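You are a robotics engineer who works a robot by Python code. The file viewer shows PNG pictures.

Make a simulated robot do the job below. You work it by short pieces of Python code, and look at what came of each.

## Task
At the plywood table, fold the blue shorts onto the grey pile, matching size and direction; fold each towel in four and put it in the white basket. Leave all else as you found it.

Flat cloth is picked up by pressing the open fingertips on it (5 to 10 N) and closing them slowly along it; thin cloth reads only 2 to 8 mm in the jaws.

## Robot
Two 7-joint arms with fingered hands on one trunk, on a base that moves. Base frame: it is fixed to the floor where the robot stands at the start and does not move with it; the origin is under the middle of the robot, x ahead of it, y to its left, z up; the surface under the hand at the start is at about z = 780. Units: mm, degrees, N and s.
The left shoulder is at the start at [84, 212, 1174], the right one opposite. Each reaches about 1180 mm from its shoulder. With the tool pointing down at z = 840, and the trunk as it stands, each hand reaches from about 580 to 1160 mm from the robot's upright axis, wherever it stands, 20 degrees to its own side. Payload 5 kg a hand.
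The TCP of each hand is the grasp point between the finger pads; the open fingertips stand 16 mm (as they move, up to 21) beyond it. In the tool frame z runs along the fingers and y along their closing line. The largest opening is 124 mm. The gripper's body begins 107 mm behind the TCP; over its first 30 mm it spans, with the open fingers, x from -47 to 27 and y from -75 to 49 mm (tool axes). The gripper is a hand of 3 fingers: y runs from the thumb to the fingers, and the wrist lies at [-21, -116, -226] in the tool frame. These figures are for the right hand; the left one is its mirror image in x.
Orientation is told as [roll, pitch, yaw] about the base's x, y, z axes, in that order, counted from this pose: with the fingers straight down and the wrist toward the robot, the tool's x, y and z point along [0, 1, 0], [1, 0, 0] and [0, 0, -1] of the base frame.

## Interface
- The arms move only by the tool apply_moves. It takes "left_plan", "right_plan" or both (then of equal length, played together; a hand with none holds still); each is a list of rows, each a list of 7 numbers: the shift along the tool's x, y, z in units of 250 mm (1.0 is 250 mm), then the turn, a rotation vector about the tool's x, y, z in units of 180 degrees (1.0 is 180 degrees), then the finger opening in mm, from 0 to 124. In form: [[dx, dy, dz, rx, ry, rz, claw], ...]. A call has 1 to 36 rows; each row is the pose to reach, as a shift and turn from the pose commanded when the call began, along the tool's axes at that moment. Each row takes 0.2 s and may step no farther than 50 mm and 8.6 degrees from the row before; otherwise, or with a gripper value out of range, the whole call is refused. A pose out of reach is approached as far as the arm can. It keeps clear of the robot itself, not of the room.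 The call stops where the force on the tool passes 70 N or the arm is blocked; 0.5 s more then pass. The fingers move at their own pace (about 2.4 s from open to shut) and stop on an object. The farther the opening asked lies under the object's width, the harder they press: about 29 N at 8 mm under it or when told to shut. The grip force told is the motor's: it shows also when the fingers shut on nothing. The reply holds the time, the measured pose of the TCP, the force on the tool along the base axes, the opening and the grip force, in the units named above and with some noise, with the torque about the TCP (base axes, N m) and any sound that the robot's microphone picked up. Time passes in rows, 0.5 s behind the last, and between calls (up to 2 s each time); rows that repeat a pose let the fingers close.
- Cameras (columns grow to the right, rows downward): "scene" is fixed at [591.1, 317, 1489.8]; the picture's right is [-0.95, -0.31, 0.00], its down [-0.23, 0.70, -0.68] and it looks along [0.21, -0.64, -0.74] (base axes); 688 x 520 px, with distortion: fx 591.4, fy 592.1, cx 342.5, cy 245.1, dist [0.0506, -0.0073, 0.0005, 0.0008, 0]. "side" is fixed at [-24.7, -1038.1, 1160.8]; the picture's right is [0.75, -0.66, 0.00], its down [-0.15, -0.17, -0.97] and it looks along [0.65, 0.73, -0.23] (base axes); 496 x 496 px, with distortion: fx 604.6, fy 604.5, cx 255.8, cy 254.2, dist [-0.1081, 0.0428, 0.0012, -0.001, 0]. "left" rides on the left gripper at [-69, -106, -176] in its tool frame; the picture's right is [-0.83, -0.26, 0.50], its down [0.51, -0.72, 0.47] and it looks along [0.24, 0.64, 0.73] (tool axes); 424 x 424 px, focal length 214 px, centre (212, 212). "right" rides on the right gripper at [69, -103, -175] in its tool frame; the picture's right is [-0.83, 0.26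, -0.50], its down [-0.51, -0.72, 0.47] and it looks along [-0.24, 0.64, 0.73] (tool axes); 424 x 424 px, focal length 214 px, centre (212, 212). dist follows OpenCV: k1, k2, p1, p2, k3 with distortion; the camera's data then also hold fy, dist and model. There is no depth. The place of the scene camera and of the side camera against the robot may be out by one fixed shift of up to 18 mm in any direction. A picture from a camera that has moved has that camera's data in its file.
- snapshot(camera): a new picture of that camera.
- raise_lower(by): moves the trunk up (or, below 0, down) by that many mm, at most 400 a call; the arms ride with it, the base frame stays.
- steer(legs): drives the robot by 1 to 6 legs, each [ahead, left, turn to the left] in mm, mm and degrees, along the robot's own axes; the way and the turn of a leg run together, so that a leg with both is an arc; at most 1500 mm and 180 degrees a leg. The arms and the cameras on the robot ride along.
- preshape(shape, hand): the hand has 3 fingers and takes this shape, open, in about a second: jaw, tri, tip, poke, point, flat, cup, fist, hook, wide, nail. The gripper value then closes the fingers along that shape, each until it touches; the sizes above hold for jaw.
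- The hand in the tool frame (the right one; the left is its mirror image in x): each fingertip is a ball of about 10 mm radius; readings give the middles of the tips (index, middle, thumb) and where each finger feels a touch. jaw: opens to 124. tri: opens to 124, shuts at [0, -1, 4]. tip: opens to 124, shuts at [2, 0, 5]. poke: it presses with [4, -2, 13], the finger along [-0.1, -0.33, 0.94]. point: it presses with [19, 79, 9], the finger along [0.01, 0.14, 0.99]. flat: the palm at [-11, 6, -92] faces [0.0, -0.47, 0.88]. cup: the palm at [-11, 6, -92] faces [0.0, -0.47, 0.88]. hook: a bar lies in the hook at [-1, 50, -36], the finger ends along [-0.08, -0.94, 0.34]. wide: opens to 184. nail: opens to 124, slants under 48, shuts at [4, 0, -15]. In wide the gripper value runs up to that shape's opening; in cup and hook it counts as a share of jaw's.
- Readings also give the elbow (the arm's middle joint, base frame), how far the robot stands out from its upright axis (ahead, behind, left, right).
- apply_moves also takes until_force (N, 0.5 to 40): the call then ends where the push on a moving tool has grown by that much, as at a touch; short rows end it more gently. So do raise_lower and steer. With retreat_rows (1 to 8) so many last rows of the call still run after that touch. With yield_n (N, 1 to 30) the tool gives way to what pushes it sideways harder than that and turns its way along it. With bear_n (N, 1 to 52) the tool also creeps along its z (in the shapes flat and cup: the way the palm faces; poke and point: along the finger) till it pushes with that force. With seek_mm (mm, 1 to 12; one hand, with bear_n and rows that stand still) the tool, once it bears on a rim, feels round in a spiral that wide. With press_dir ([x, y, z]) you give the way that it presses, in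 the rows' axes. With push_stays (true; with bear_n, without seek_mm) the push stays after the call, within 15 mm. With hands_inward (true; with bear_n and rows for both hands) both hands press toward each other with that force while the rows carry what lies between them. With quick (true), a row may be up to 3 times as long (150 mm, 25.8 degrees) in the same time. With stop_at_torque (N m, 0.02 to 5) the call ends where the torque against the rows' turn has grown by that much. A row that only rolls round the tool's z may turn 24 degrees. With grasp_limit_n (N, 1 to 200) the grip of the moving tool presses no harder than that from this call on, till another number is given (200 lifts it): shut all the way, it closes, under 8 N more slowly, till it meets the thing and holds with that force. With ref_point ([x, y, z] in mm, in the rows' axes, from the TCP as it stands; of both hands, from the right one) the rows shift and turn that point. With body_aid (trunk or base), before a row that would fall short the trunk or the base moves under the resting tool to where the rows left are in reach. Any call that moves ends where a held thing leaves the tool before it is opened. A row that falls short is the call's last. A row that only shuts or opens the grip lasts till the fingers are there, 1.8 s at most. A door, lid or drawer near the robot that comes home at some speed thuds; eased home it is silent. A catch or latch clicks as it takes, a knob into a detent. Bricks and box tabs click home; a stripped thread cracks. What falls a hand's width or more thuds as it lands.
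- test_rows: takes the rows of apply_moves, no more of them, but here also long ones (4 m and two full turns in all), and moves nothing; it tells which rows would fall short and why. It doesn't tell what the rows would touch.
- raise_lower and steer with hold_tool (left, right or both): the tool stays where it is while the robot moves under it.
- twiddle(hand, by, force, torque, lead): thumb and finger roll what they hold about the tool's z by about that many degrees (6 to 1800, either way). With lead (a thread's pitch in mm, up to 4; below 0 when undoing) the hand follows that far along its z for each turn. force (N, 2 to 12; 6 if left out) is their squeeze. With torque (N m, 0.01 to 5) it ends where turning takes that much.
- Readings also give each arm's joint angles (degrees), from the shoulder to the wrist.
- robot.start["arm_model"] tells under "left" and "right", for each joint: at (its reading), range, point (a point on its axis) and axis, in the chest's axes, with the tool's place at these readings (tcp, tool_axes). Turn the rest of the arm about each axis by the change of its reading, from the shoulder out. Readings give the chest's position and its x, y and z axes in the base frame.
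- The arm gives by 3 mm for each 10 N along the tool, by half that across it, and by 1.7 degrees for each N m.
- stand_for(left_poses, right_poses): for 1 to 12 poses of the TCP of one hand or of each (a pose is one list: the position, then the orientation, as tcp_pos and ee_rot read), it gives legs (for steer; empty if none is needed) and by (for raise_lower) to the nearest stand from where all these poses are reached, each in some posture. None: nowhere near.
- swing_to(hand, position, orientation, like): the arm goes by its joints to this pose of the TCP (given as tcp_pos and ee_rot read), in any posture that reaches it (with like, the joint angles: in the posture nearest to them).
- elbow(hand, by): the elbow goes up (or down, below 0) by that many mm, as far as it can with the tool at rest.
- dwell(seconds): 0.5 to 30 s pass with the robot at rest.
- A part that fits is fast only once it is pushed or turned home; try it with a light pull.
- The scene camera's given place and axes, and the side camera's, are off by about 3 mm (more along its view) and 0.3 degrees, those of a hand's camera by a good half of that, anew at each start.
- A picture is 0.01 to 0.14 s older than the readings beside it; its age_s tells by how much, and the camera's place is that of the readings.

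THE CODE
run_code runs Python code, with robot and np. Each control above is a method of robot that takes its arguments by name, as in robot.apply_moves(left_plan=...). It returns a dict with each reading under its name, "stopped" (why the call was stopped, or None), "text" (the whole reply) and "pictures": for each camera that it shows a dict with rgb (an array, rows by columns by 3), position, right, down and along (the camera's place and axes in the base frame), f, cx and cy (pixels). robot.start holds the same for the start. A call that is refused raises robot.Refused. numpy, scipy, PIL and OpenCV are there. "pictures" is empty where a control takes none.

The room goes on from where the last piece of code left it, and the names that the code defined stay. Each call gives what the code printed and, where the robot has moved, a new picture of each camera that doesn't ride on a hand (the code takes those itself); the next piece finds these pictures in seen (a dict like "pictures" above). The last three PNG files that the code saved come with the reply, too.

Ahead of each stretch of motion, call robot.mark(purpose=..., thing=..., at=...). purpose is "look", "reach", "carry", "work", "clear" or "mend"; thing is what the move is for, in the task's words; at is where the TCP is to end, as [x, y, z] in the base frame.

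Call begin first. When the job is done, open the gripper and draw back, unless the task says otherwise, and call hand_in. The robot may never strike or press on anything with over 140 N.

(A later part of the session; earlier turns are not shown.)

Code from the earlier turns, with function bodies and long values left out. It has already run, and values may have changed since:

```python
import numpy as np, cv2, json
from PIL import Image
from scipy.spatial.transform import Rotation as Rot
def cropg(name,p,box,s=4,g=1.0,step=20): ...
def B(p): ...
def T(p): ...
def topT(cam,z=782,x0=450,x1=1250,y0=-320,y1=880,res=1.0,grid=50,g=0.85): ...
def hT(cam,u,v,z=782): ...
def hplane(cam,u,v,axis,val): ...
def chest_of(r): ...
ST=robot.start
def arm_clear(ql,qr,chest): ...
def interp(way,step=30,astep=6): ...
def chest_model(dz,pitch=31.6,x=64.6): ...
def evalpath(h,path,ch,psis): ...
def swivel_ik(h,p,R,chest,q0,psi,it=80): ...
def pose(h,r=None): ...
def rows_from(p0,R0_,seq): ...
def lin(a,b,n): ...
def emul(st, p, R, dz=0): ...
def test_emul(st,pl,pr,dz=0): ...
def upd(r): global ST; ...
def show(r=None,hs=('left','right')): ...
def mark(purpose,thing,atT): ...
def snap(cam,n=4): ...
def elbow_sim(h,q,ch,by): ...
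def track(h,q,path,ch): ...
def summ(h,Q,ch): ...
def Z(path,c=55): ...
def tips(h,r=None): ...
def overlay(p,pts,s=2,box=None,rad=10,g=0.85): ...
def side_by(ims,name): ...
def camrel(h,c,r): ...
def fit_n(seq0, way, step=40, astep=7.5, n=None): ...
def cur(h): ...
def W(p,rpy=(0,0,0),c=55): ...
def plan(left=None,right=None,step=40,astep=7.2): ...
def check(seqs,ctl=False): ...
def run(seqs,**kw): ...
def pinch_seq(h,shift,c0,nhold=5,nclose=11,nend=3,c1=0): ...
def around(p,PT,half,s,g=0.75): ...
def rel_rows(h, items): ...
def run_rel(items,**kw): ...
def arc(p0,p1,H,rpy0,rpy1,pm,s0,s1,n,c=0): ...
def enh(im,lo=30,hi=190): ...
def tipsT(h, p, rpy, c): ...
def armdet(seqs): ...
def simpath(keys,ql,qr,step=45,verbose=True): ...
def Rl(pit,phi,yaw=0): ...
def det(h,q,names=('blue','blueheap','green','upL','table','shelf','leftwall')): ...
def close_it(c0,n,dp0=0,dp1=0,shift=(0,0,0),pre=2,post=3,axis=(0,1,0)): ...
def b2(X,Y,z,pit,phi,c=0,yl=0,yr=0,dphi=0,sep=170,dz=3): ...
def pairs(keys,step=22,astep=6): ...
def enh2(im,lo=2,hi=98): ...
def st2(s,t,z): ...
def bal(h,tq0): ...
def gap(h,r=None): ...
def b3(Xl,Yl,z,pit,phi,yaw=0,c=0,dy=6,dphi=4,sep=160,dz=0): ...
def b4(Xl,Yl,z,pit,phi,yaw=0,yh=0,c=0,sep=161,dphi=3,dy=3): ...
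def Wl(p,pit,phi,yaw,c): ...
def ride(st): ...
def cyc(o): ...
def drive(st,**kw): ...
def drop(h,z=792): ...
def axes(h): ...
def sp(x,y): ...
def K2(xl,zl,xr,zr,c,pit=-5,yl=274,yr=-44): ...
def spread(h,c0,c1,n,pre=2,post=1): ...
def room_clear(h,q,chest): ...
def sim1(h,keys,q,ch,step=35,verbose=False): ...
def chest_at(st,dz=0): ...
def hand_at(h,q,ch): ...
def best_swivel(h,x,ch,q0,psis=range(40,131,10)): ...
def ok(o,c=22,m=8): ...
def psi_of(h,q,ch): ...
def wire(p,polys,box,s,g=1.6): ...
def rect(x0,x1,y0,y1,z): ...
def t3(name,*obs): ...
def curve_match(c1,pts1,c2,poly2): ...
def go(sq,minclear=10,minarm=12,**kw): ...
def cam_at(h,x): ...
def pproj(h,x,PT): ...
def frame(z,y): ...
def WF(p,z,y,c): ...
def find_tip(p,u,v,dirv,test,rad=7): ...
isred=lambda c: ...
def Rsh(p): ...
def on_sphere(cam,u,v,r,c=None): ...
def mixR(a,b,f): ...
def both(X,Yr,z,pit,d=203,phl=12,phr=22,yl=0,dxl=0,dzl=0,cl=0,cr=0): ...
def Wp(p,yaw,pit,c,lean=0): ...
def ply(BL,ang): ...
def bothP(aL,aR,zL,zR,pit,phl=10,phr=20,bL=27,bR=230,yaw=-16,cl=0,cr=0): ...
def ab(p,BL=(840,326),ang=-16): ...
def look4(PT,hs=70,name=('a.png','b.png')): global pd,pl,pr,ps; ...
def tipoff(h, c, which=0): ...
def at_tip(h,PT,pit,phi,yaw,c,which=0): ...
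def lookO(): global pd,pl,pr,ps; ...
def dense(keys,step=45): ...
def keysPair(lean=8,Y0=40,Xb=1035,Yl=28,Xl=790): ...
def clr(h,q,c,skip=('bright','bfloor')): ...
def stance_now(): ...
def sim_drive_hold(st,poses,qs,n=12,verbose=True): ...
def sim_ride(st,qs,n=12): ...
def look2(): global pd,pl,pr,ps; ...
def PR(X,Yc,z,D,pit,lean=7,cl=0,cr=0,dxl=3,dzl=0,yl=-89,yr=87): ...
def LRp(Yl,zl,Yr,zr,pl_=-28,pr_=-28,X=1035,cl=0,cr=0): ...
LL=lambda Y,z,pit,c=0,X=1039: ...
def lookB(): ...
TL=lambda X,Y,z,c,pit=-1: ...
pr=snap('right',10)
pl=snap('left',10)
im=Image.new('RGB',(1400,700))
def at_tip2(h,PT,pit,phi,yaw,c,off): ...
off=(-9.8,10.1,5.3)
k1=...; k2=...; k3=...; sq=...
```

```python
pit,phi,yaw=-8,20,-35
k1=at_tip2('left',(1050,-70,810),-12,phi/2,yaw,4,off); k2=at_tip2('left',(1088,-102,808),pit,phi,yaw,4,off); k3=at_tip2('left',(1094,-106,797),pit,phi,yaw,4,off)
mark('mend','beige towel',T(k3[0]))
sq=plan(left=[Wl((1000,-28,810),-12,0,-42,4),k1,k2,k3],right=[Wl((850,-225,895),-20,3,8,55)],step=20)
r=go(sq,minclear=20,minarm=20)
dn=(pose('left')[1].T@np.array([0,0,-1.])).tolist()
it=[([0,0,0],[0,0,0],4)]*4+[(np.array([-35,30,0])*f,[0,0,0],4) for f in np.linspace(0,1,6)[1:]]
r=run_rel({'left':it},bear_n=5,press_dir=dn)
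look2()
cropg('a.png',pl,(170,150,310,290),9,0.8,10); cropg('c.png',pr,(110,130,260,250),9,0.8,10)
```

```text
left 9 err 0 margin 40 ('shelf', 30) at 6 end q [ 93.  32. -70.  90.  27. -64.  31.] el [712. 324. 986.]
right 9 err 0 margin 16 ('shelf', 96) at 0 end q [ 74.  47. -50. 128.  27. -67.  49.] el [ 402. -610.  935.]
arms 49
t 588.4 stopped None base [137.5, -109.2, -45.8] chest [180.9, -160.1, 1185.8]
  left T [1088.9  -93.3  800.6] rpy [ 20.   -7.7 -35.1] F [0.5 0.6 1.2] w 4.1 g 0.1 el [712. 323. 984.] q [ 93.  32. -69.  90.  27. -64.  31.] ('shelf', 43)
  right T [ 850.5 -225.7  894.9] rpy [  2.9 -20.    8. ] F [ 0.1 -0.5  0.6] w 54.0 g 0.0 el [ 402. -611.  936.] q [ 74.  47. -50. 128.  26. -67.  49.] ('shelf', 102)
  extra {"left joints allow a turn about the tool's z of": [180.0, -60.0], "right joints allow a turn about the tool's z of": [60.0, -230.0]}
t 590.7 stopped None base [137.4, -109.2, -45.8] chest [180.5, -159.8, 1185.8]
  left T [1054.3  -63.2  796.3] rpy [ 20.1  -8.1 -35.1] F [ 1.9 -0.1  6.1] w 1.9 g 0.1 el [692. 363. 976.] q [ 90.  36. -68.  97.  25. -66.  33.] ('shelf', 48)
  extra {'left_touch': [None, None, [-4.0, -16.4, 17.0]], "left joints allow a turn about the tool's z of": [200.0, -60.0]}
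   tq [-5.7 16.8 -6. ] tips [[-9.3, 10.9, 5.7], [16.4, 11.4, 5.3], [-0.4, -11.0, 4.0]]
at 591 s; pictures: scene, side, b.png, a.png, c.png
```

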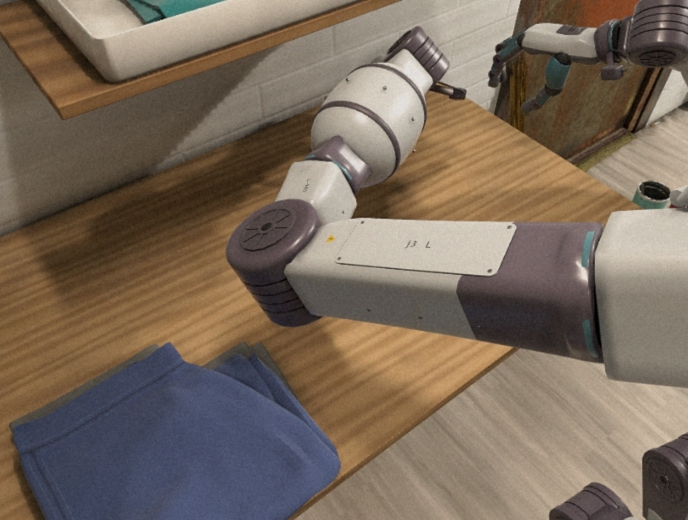

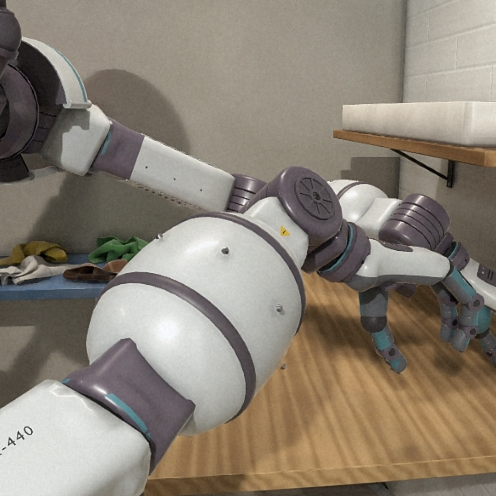

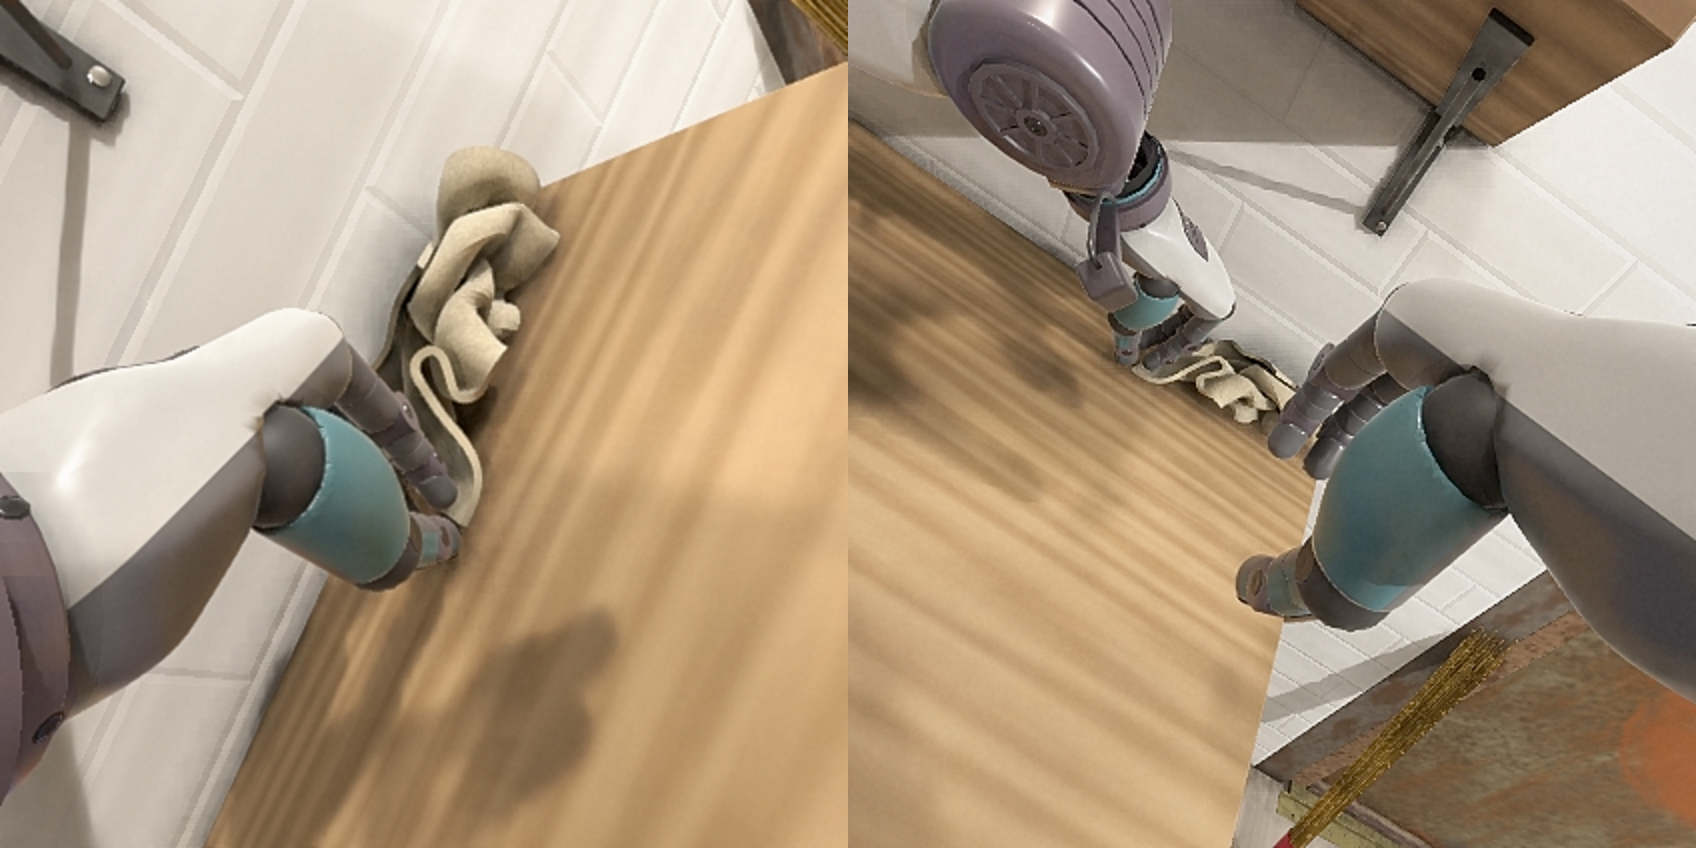

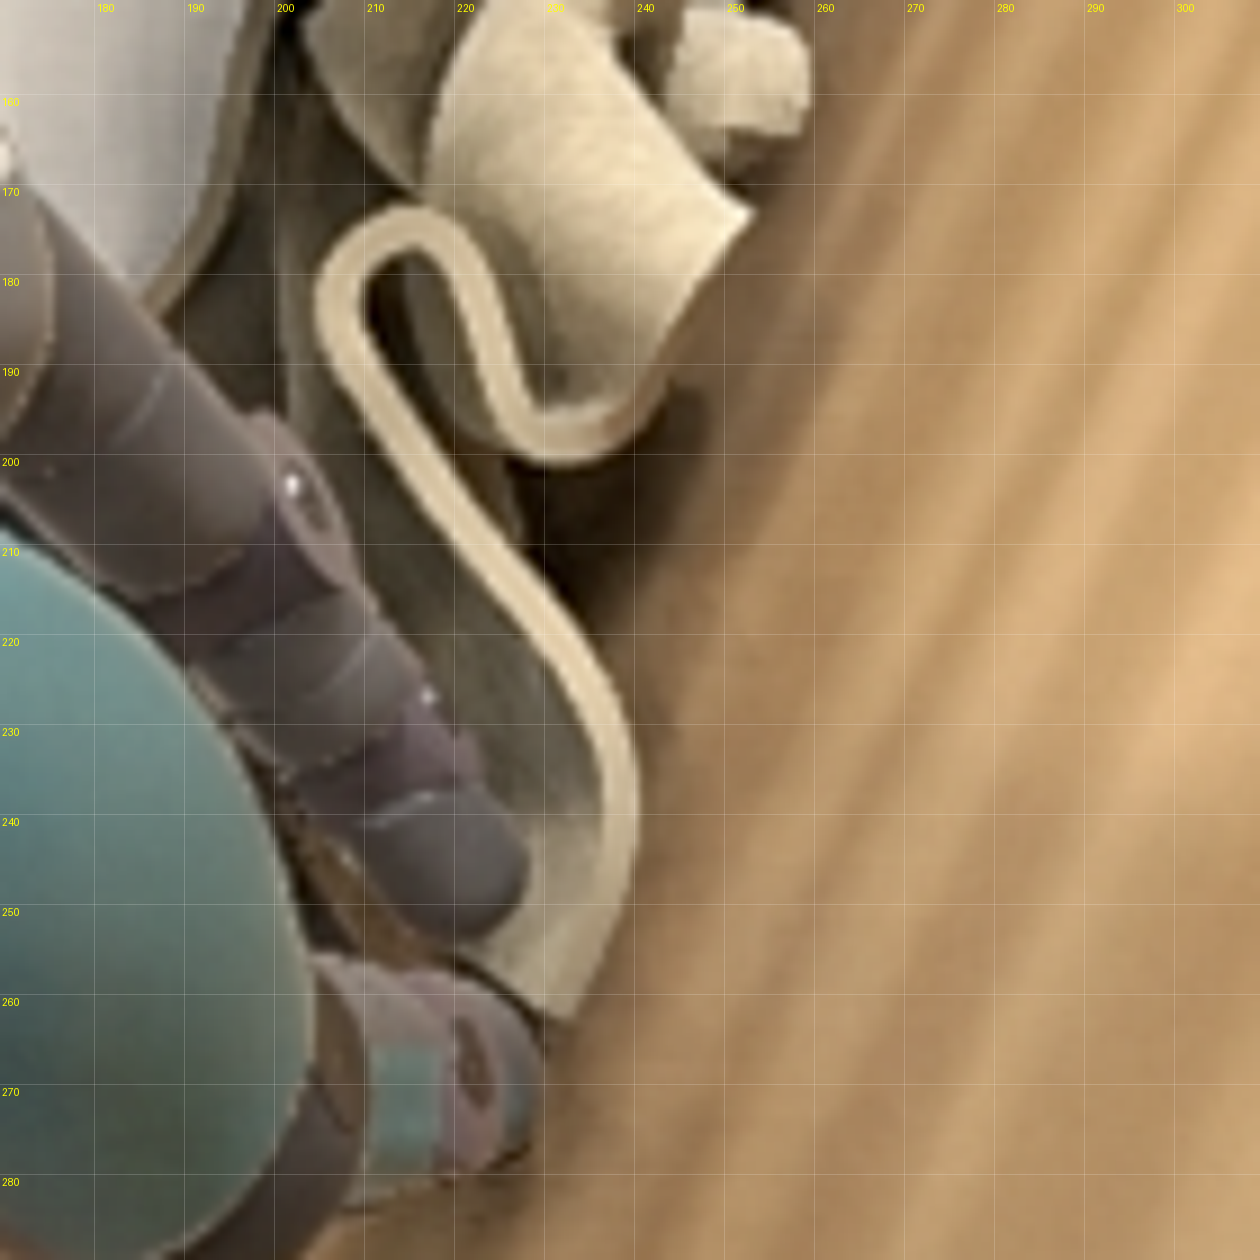

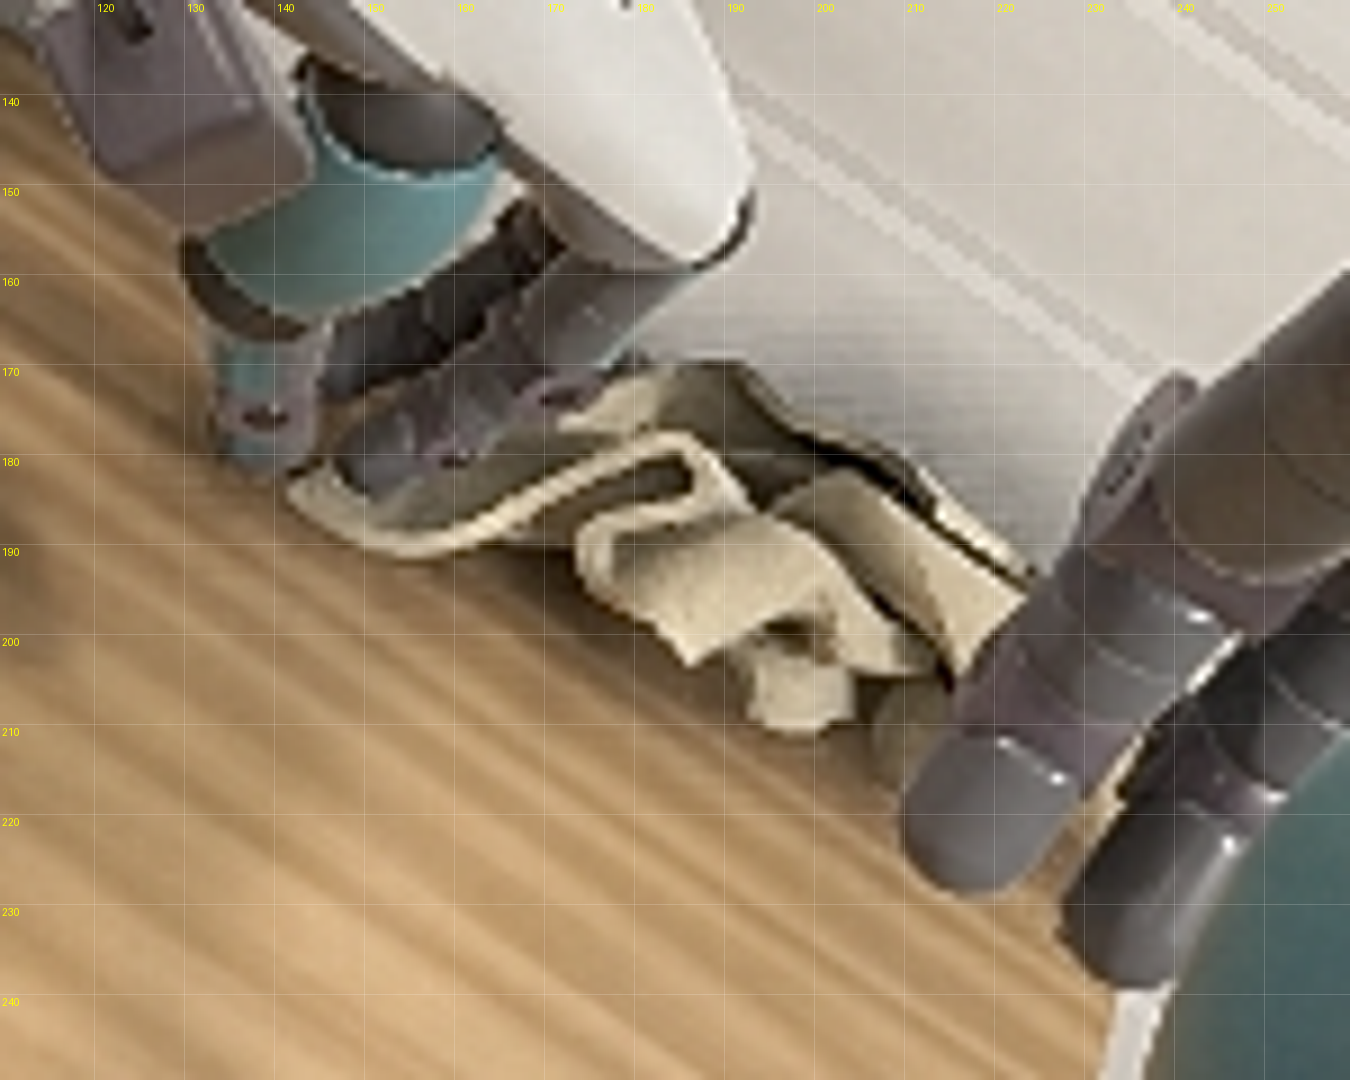

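```python
mark('work','beige towel',(950,35,797))
ax=np.array([np.sin(np.radians(35)),np.cos(np.radians(35)),0])   # pitch axis for yaw -35
dn=(pose('left')[1].T@np.array([0,0,-1.])).tolist()
it=[([0,0,0],ax*4,4),([0,0,0],ax*7,4),([0,0,0],ax*7,4)]+[(np.array([-105,98,0])*f,ax*7,4) for f in np.linspace(0,1,17)[1:]]
p,R=pose('left'); R2=Rot.from_rotvec(np.radians(B(ax*7))).as_matrix()@R
check({'left':lin((p,R2,4),(p+B([-105,98,0]),R2,4),6)})
r=run_rel({'left':it},bear_n=5,press_dir=dn)
look2()
cropg('a.png',pl,(150,90,330,290),6,0.8,10); cropg('c.png',pr,(50,110,260,250),7,0.8,10)
```

```text
left 6 err 0 margin 30 ('shelf', 32) at 0 end q [ 87.  50. -68. 114.  31. -73.  33.] el [639. 462. 998.]
arms 81
t 595.0 stopped None base [137.4, -109.2, -45.8] chest [180.6, -160.1, 1185.8]
  left T [948.4  33.7 798.1] rpy [ 19.8  -0.8 -35.1] F [ 0.3 -0.1  2.1] w 4.1 g 0.2 el [637. 460. 990.] q [ 86.  49. -66. 114.  31. -74.  32.] ('shelf', 61)
  extra {"left joints allow a turn about the tool's z of": [210.0, -60.0]}
   tq [-4.5 15.2 -8. ] tips [[-7.4, 11.4, 4.7], [16.4, 11.4, 5.3], [0.1, -13.2, 3.9]]
at 595 s; pictures: scene, side, b.png, a.png, c.png
```

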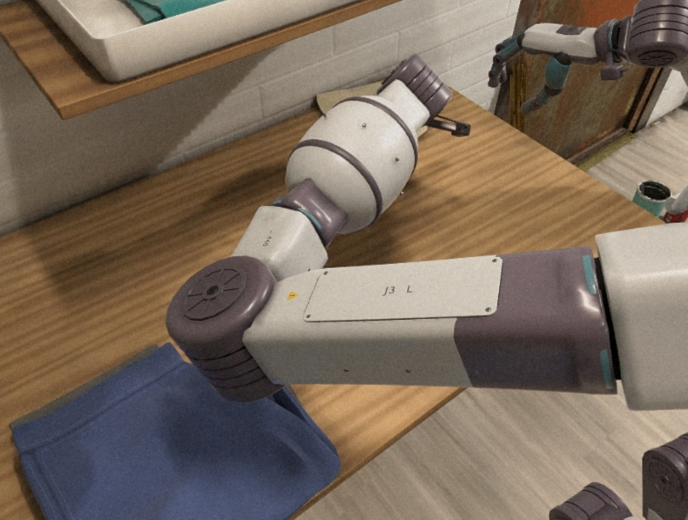

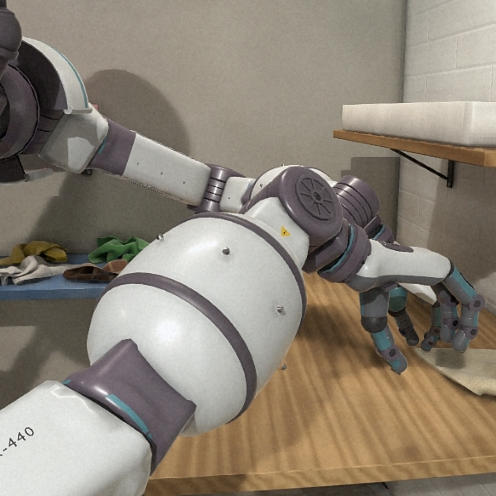

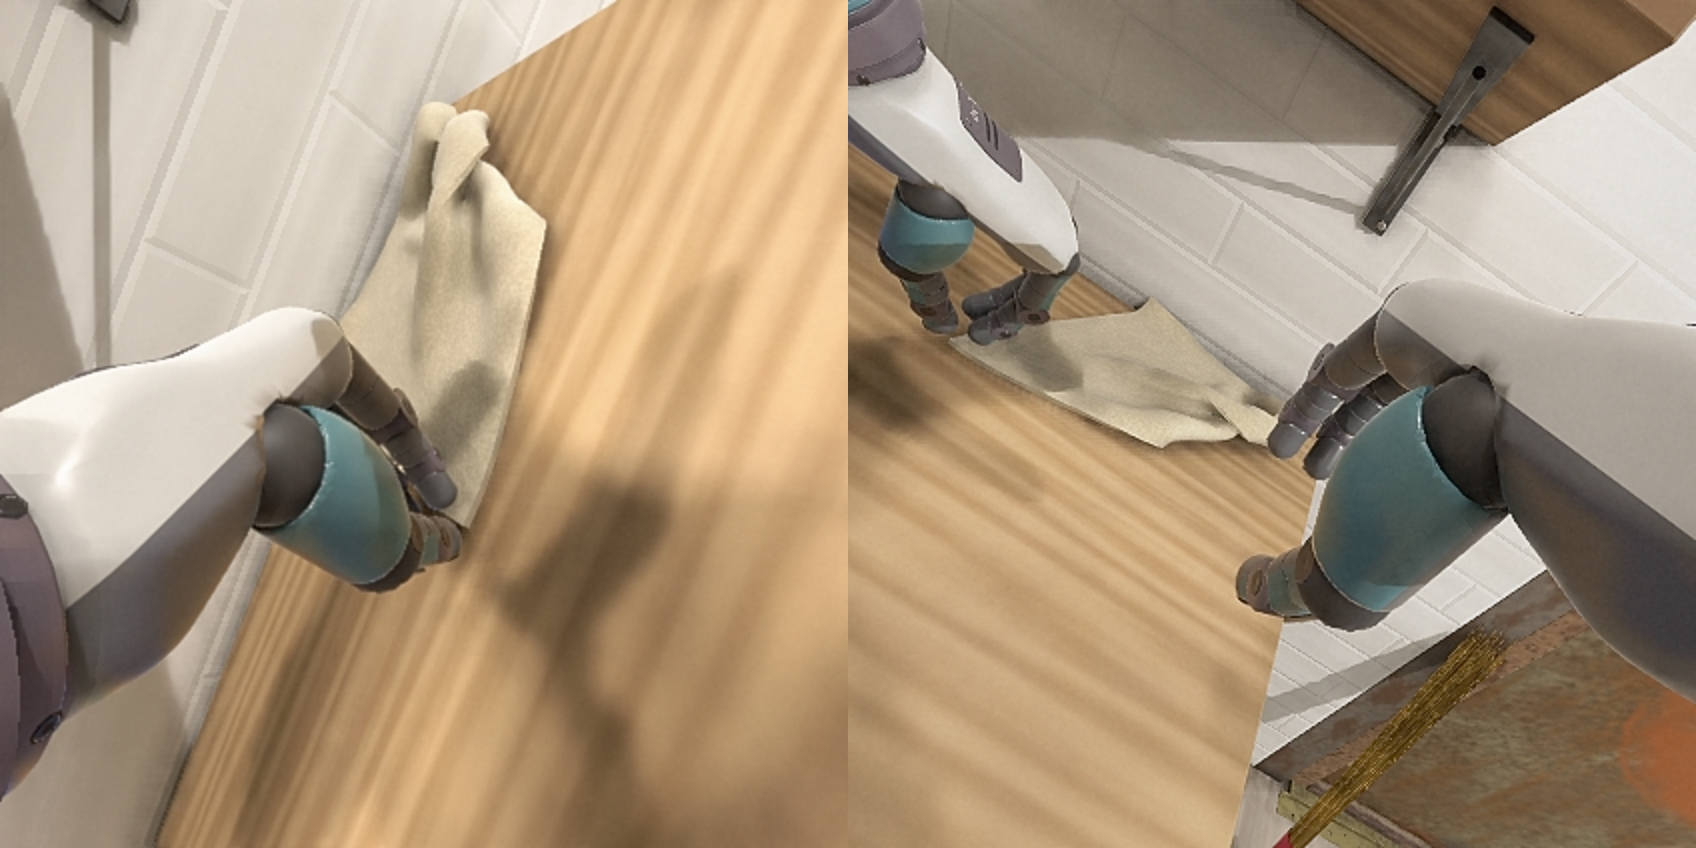

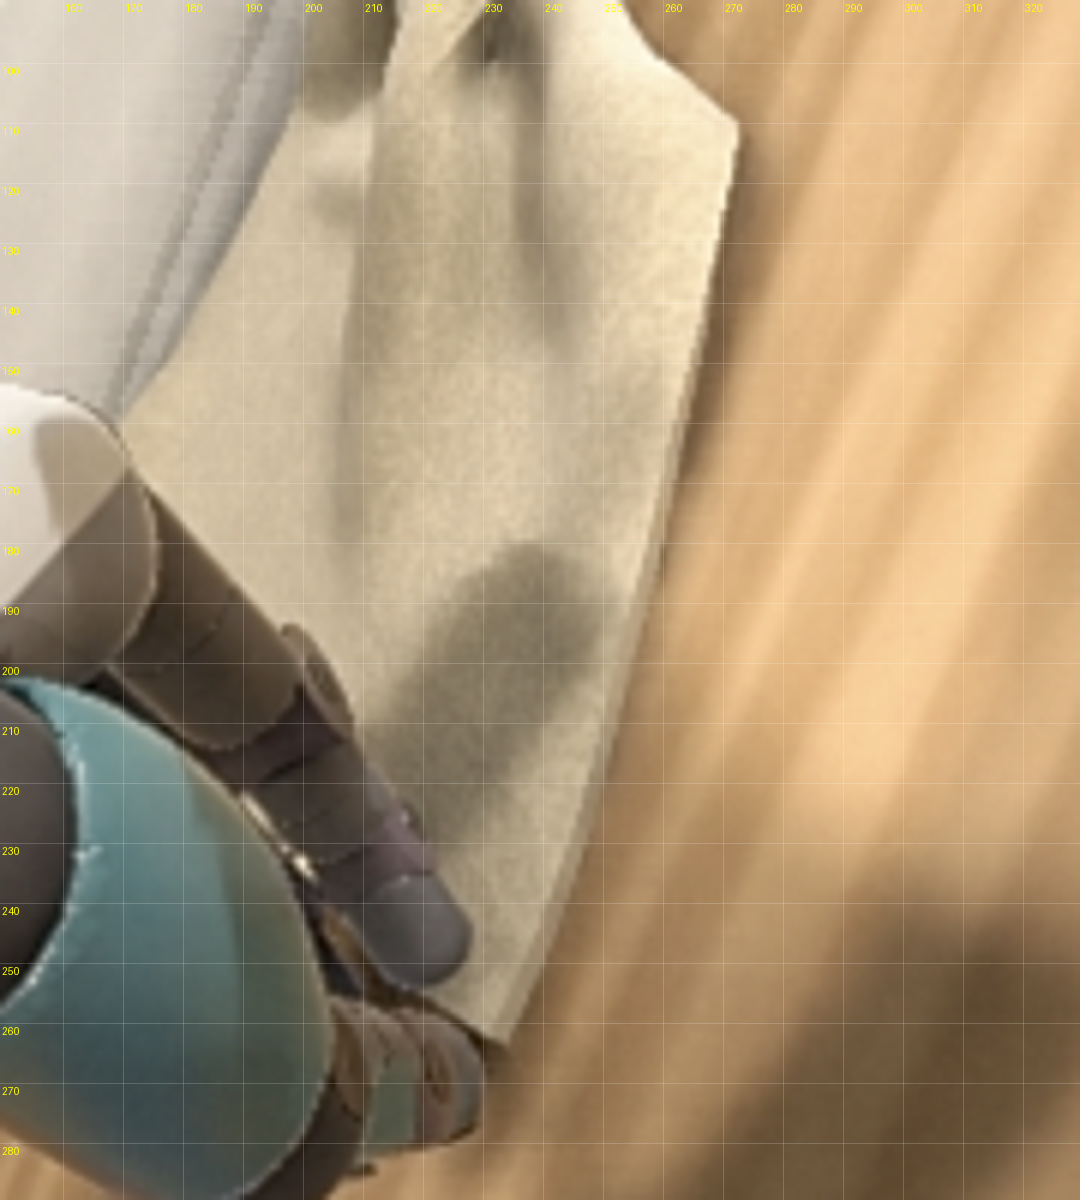

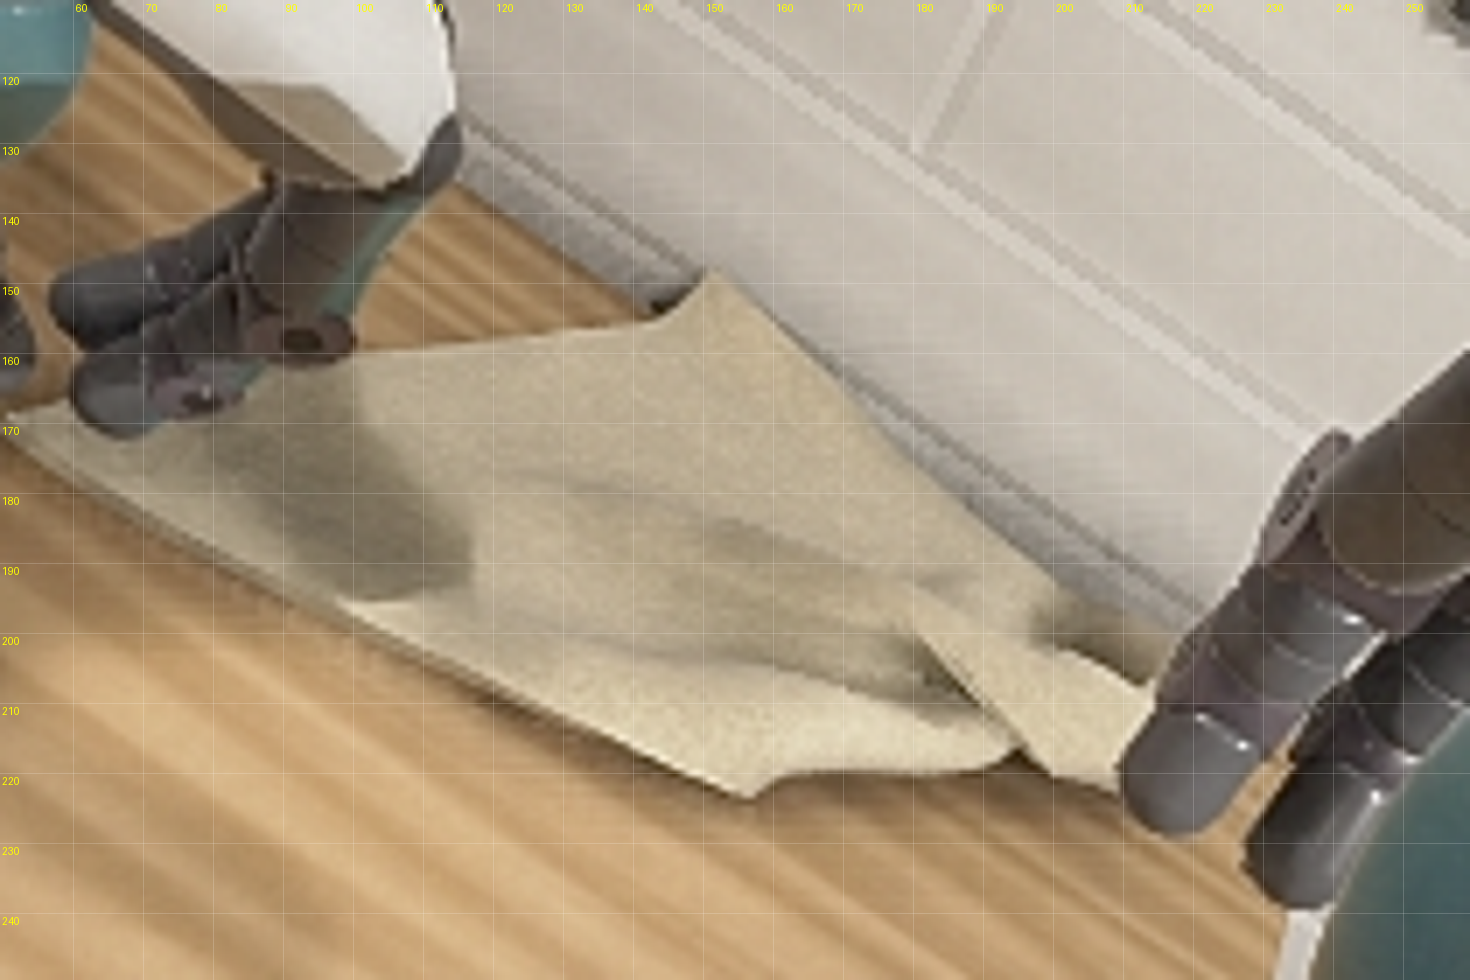

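```python
pr=snap('right',8); pl=snap('left',8)
im=Image.new('RGB',(1440,1200)); im.paste(topT(pl,785,890,1190,-290,70,0.5,50),(0,0)); im.paste(topT(pr,785,890,1190,-290,70,0.5,50),(720,0))
im.paste(cropg(None,pl,(180,40,300,140),6,0.8,10),(0,600)); im.paste(cropg(None,pr,(130,170,230,245),7,0.8,10),(720,600)); im.save('a.png')
t3('A',(pl,233,263.5),(pr,50,169)); t3('B',(pl,272.5,110),(pr,156,223.5))
print(hT(pl,233,263.5,783),hT(pr,156,223.5,783),hT(pl,272.5,110,783),'D',hplane(pr,151,148,0,1176))
```

```text
A [945.  36. 777.] [[np.float64(-3.7), np.float64(-2.5)], [np.float64(-2.8), np.float64(1.9)]]
B [ 973. -141.  777.] [[np.float64(-3.3), np.float64(-1.5)], [np.float64(-1.6), np.float64(2.0)]]
[932.9  34.7 783. ] [ 972.  -142.1  783. ] [ 959.8 -133.3  783. ] D [1176.   -12.5  802.7]
at 595 s; pictures: a.png
```

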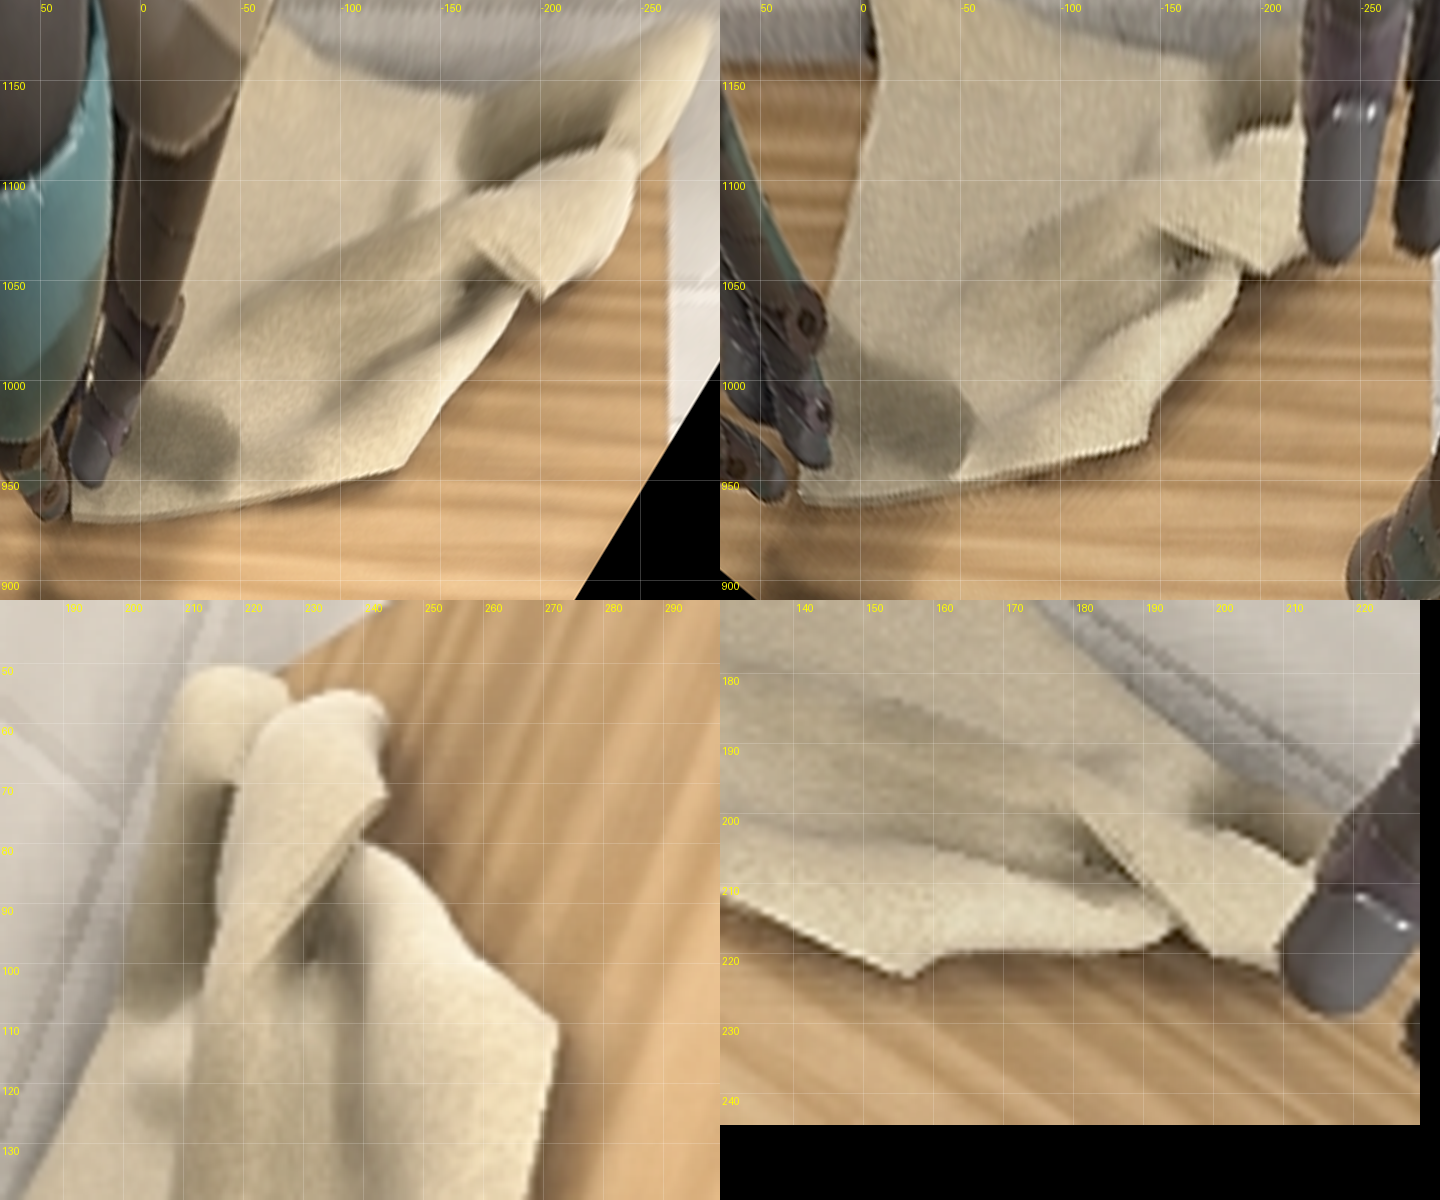

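```python
ch=chest_of(ST)
p,R=pose('left')
check({'left':lin((p,R,4),(p+B([-105,15,0]),R,4),6)})
Q=sim1('left',[(p+B([-105,15,0]),R,4),Wl((900,40,835),-10,15,-55,20),Wl((1040,0,822),-6,14,-90,40),Wl((1065,-15,798),-2,12,-90,40),Wl((1065,-15,810),-8,12,-85,0),Wl((830,200,830),-20,0,-30,0)],ST['left_joint angles'],ch,verbose=True)
```

```text
left 6 err 0 margin 15 ('shelf', 73) at 0 end q [ 81.  55. -67. 129.  27. -80.  40.] el [601. 499. 991.]
arms 153
  left 0 margin 12 ('upL', -48) at 19 end q [ 68.  89. -63. 132.  18. -28.  65.] el [ 423.  639. 1153.] [0, 2, 6, 8, 10, 19]
      [843.  49. 798.] el [601. 499. 991.] ('table', 76) [ 81.  55. -67. 129.  27. -80.  40.]
      [900.  40. 835.] el [ 579.  538. 1034.] ('shelf', 76) [ 84.  62. -65. 123.  43. -50.  19.]
      [1040.   -0.  822.] el [ 678.  436. 1043.] ('shelf', 2) [ 97.  47. -71.  85.  98. -51. -56.]
      [1065.  -15.  798.] el [ 702.  395. 1041.] ('shelf', 7) [ 99.  41. -73.  78.  97. -55. -57.]
      [1065.  -15.  810.] el [ 689.  415. 1034.] ('shelf', 14) [ 97.  44. -70.  81.  98. -49. -53.]
      [830. 200. 830.] el [ 423.  639. 1153.] ('upL', -48) [ 68.  89. -63. 132.  18. -28.  65.]
at 595 s; pictures: none, as the robot has not moved
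```

```python
q0=np.array(ST['left_joint angles']); qr0=np.array(ST['right_joint angles'])
for dx,by,lean in ((140,0,14),(140,-40,14),(140,0,20),(120,-40,14)):
    print('dx',dx,'by',by,'lean',lean)
    e=(p+B([-dx,10,0]),R,4)
    Q=sim1('left',[(p,R,4),e],q0,ch); q=elbow_sim('left',Q[-1],ch,by) if by else Q[-1]
    Xd=1188-dx-22
    Q=sim1('left',[e,Wl((870,30,825),-10,18,-55,20),Wl((Xd-15,-10,815),-5,lean,-88,40),Wl((Xd,-15,798),-2,lean,-88,40),Wl((Xd-5,-10,815),-8,lean,-88,0)],q,ch)
    print('    ',[clr('left',x,ch)[0][0]+str(clr('left',x,ch)[1]) for x in Q],'arms',min(arm_clear(a,qr0,ch) for a in Q))
    for st in ((20,-150,15),(20,-140,10)):
        sim_ride(st,{'left':Q[-1],'right':qr0})
```

```text
dx 140 by 0 lean 14
  left 0 margin 10 ('shelf', 61) at 0 end q [ 80.  55. -68. 134.  25. -83.  42.] el [596. 500. 986.] [0, 4]
  left 0 margin 10 ('shelf', 6) at 6 end q [ 97.  49. -73.  90.  97. -46. -52.] el [ 670.  448. 1043.] [0, 2, 6, 8, 10]
     ['t76', 't92', 'u86', 's70', 's32', 's18', 's6', 's8', 's11', 's11', 's12'] arms 153
  ride {'left': ('shelf', 12, np.float64(0.0)), 'right': ('shelf', 102, np.float64(0.0))} [array([781., 219., 815.]), array([721., -49., 895.])]
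  ride {'left': ('shelf', 12, np.float64(0.0)), 'right': ('shelf', 102, np.float64(0.0))} [array([810., 161., 815.]), array([ 727., -101.,  895.])]
dx 140 by -40 lean 14
  left 0 margin 10 ('shelf', 61) at 0 end q [ 80.  55. -68. 134.  25. -83.  42.] el [596. 500. 986.] [0, 4]
  left 0 margin 10 ('shelf', 17) at 6 end q [ 91.  47. -63.  90.  92. -51. -51.] el [ 661.  440. 1009.] [0, 2, 6, 8, 10]
     ['p37', 'p60', 'p80', 's70', 's32', 's18', 's17', 's19', 's22', 's22', 's22'] arms 153
  ride {'left': ('shelf', 22, np.float64(0.0)), 'right': ('shelf', 102, np.float64(0.0))} [array([781., 219., 815.]), array([721., -49., 895.])]
  ride {'left': ('shelf', 22, np.float64(0.0)), 'right': ('shelf', 102, np.float64(0.0))} [array([810., 161., 815.]), array([ 727., -101.,  895.])]
dx 140 by 0 lean 20
  left 0 margin 10 ('shelf', 61) at 0 end q [ 80.  55. -68. 134.  25. -83.  42.] el [596. 500. 986.] [0, 4]
  left 0 margin 10 ('shelf', 14) at 6 end q [ 97.  50. -75.  94.  91. -41. -49.] el [ 662.  460. 1047.] [0, 2, 6, 8, 10]
     ['t76', 't92', 'u86', 's76', 's41', 's23', 's14', 's15', 's17', 's17', 's18'] arms 153
  ride {'left': ('upL', 5, np.float64(0.75)), 'right': ('shelf', 102, np.float64(0.0))} [array([781., 219., 815.]), array([721., -49., 895.])]
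  ride {'left': ('upL', 12, np.float64(0.83)), 'right': ('shelf', 102, np.float64(0.0))} [array([810., 161., 815.]), array([ 727., -101.,  895.])]
dx 120 by -40 lean 14
  left 0 margin 13 ('shelf', 61) at 0 end q [ 81.  55. -67. 131.  26. -81.  41.] el [601. 497. 988.] [0, 3]
  left 0 margin 13 ('shelf', 14) at 6 end q [ 91.  45. -62.  86.  93. -52. -54.] el [ 670.  427. 1008.] [0, 2, 6, 8, 10]
     ['p39', 'p59', 'p79', 's66', 's28', 's18', 's14', 's18', 's22', 's21', 's21'] arms 150
  ride {'left': ('shelf', 21, np.float64(0.0)), 'right': ('shelf', 102, np.float64(0.0))} [array([799., 227., 815.]), array([721., -49., 895.])]
  ride {'left': ('shelf', 21, np.float64(0.0)), 'right': ('shelf', 102, np.float64(0.0))} [array([829., 168., 815.]), array([ 727., -101.,  895.])]
at 595 s; pictures: none, as the robot has not moved
```

```python
mark('work','beige towel',(813,44,798))
dn=(pose('left')[1].T@np.array([0,0,-1.])).tolist()
it=[([0,0,0],[0,0,0],4)]*2+[(np.array([-135,10,0])*f,[0,0,0],4) for f in np.linspace(0,1,15)[1:]]
r=run_rel({'left':it},bear_n=5,press_dir=dn)
mark('reach','beige towel',(900,20,830))
sq=plan(left=[Wl((825,42,822),-6,19,-42,15),Wl((885,25,832),-10,16,-62,35)],step=25)
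r=go(sq,minclear=15,minarm=20)
pr=snap('right',6); pl=snap('left',6); ps=snap('scene'); pd=snap('side')
im=Image.new('RGB',(1600,840)); im.paste(topT(pl,785,770,1190,-290,110,0.5,50),(0,0)); im.paste(topT(pr,785,770,1190,-290,110,0.5,50),(800,0)); im.save('a.png')
im=Image.new('RGB',(1696,848)); im.paste(cropg(None,pl,(0,0,424,424),2,0.8,0),(0,0)); im.paste(cropg(None,pr,(0,0,424,424),2,0.8,0),(848,0)); im.save('b.png')
```

```text
t 598.9 stopped None base [137.4, -109.2, -45.8] chest [180.5, -159.9, 1185.8]
  left T [814.3  43.3 798.3] rpy [ 19.8  -1.1 -35. ] F [ 1.9 -0.1  5.1] w 3.0 g 0.1 el [593. 499. 978.] q [ 78.  55. -66. 133.  24. -83.  41.] ('pile', 71)
  extra {"left joints allow a turn about the tool's z of": [240.0, -40.0]}
   tq [-9.3 16.7 -4. ] tips [[-8.0, 11.7, 5.3], [16.4, 11.4, 5.3], [0.1, -13.2, 3.9]]
left 6 err 0 margin 10 ('pile', 81) at 0 end q [ 84.  62. -65. 123.  47. -47.  11.] el [ 579.  537. 1032.]
arms 161
t 600.5 stopped None base [137.5, -109.2, -45.8] chest [180.9, -160.3, 1185.8]
  left T [883.9  25.5 828.9] rpy [ 15.8  -9.6 -61.8] F [ 0.2 -0.6  0.3] w 31.4 g 0.0 el [ 580.  537. 1032.] q [ 84.  62. -66. 123.  47. -47.  11.] ('shelf', 83)
  extra {"left joints allow a turn about the tool's z of": [210.0, -100.0]}
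at 600 s; pictures: scene, side, a.png, b.png
```

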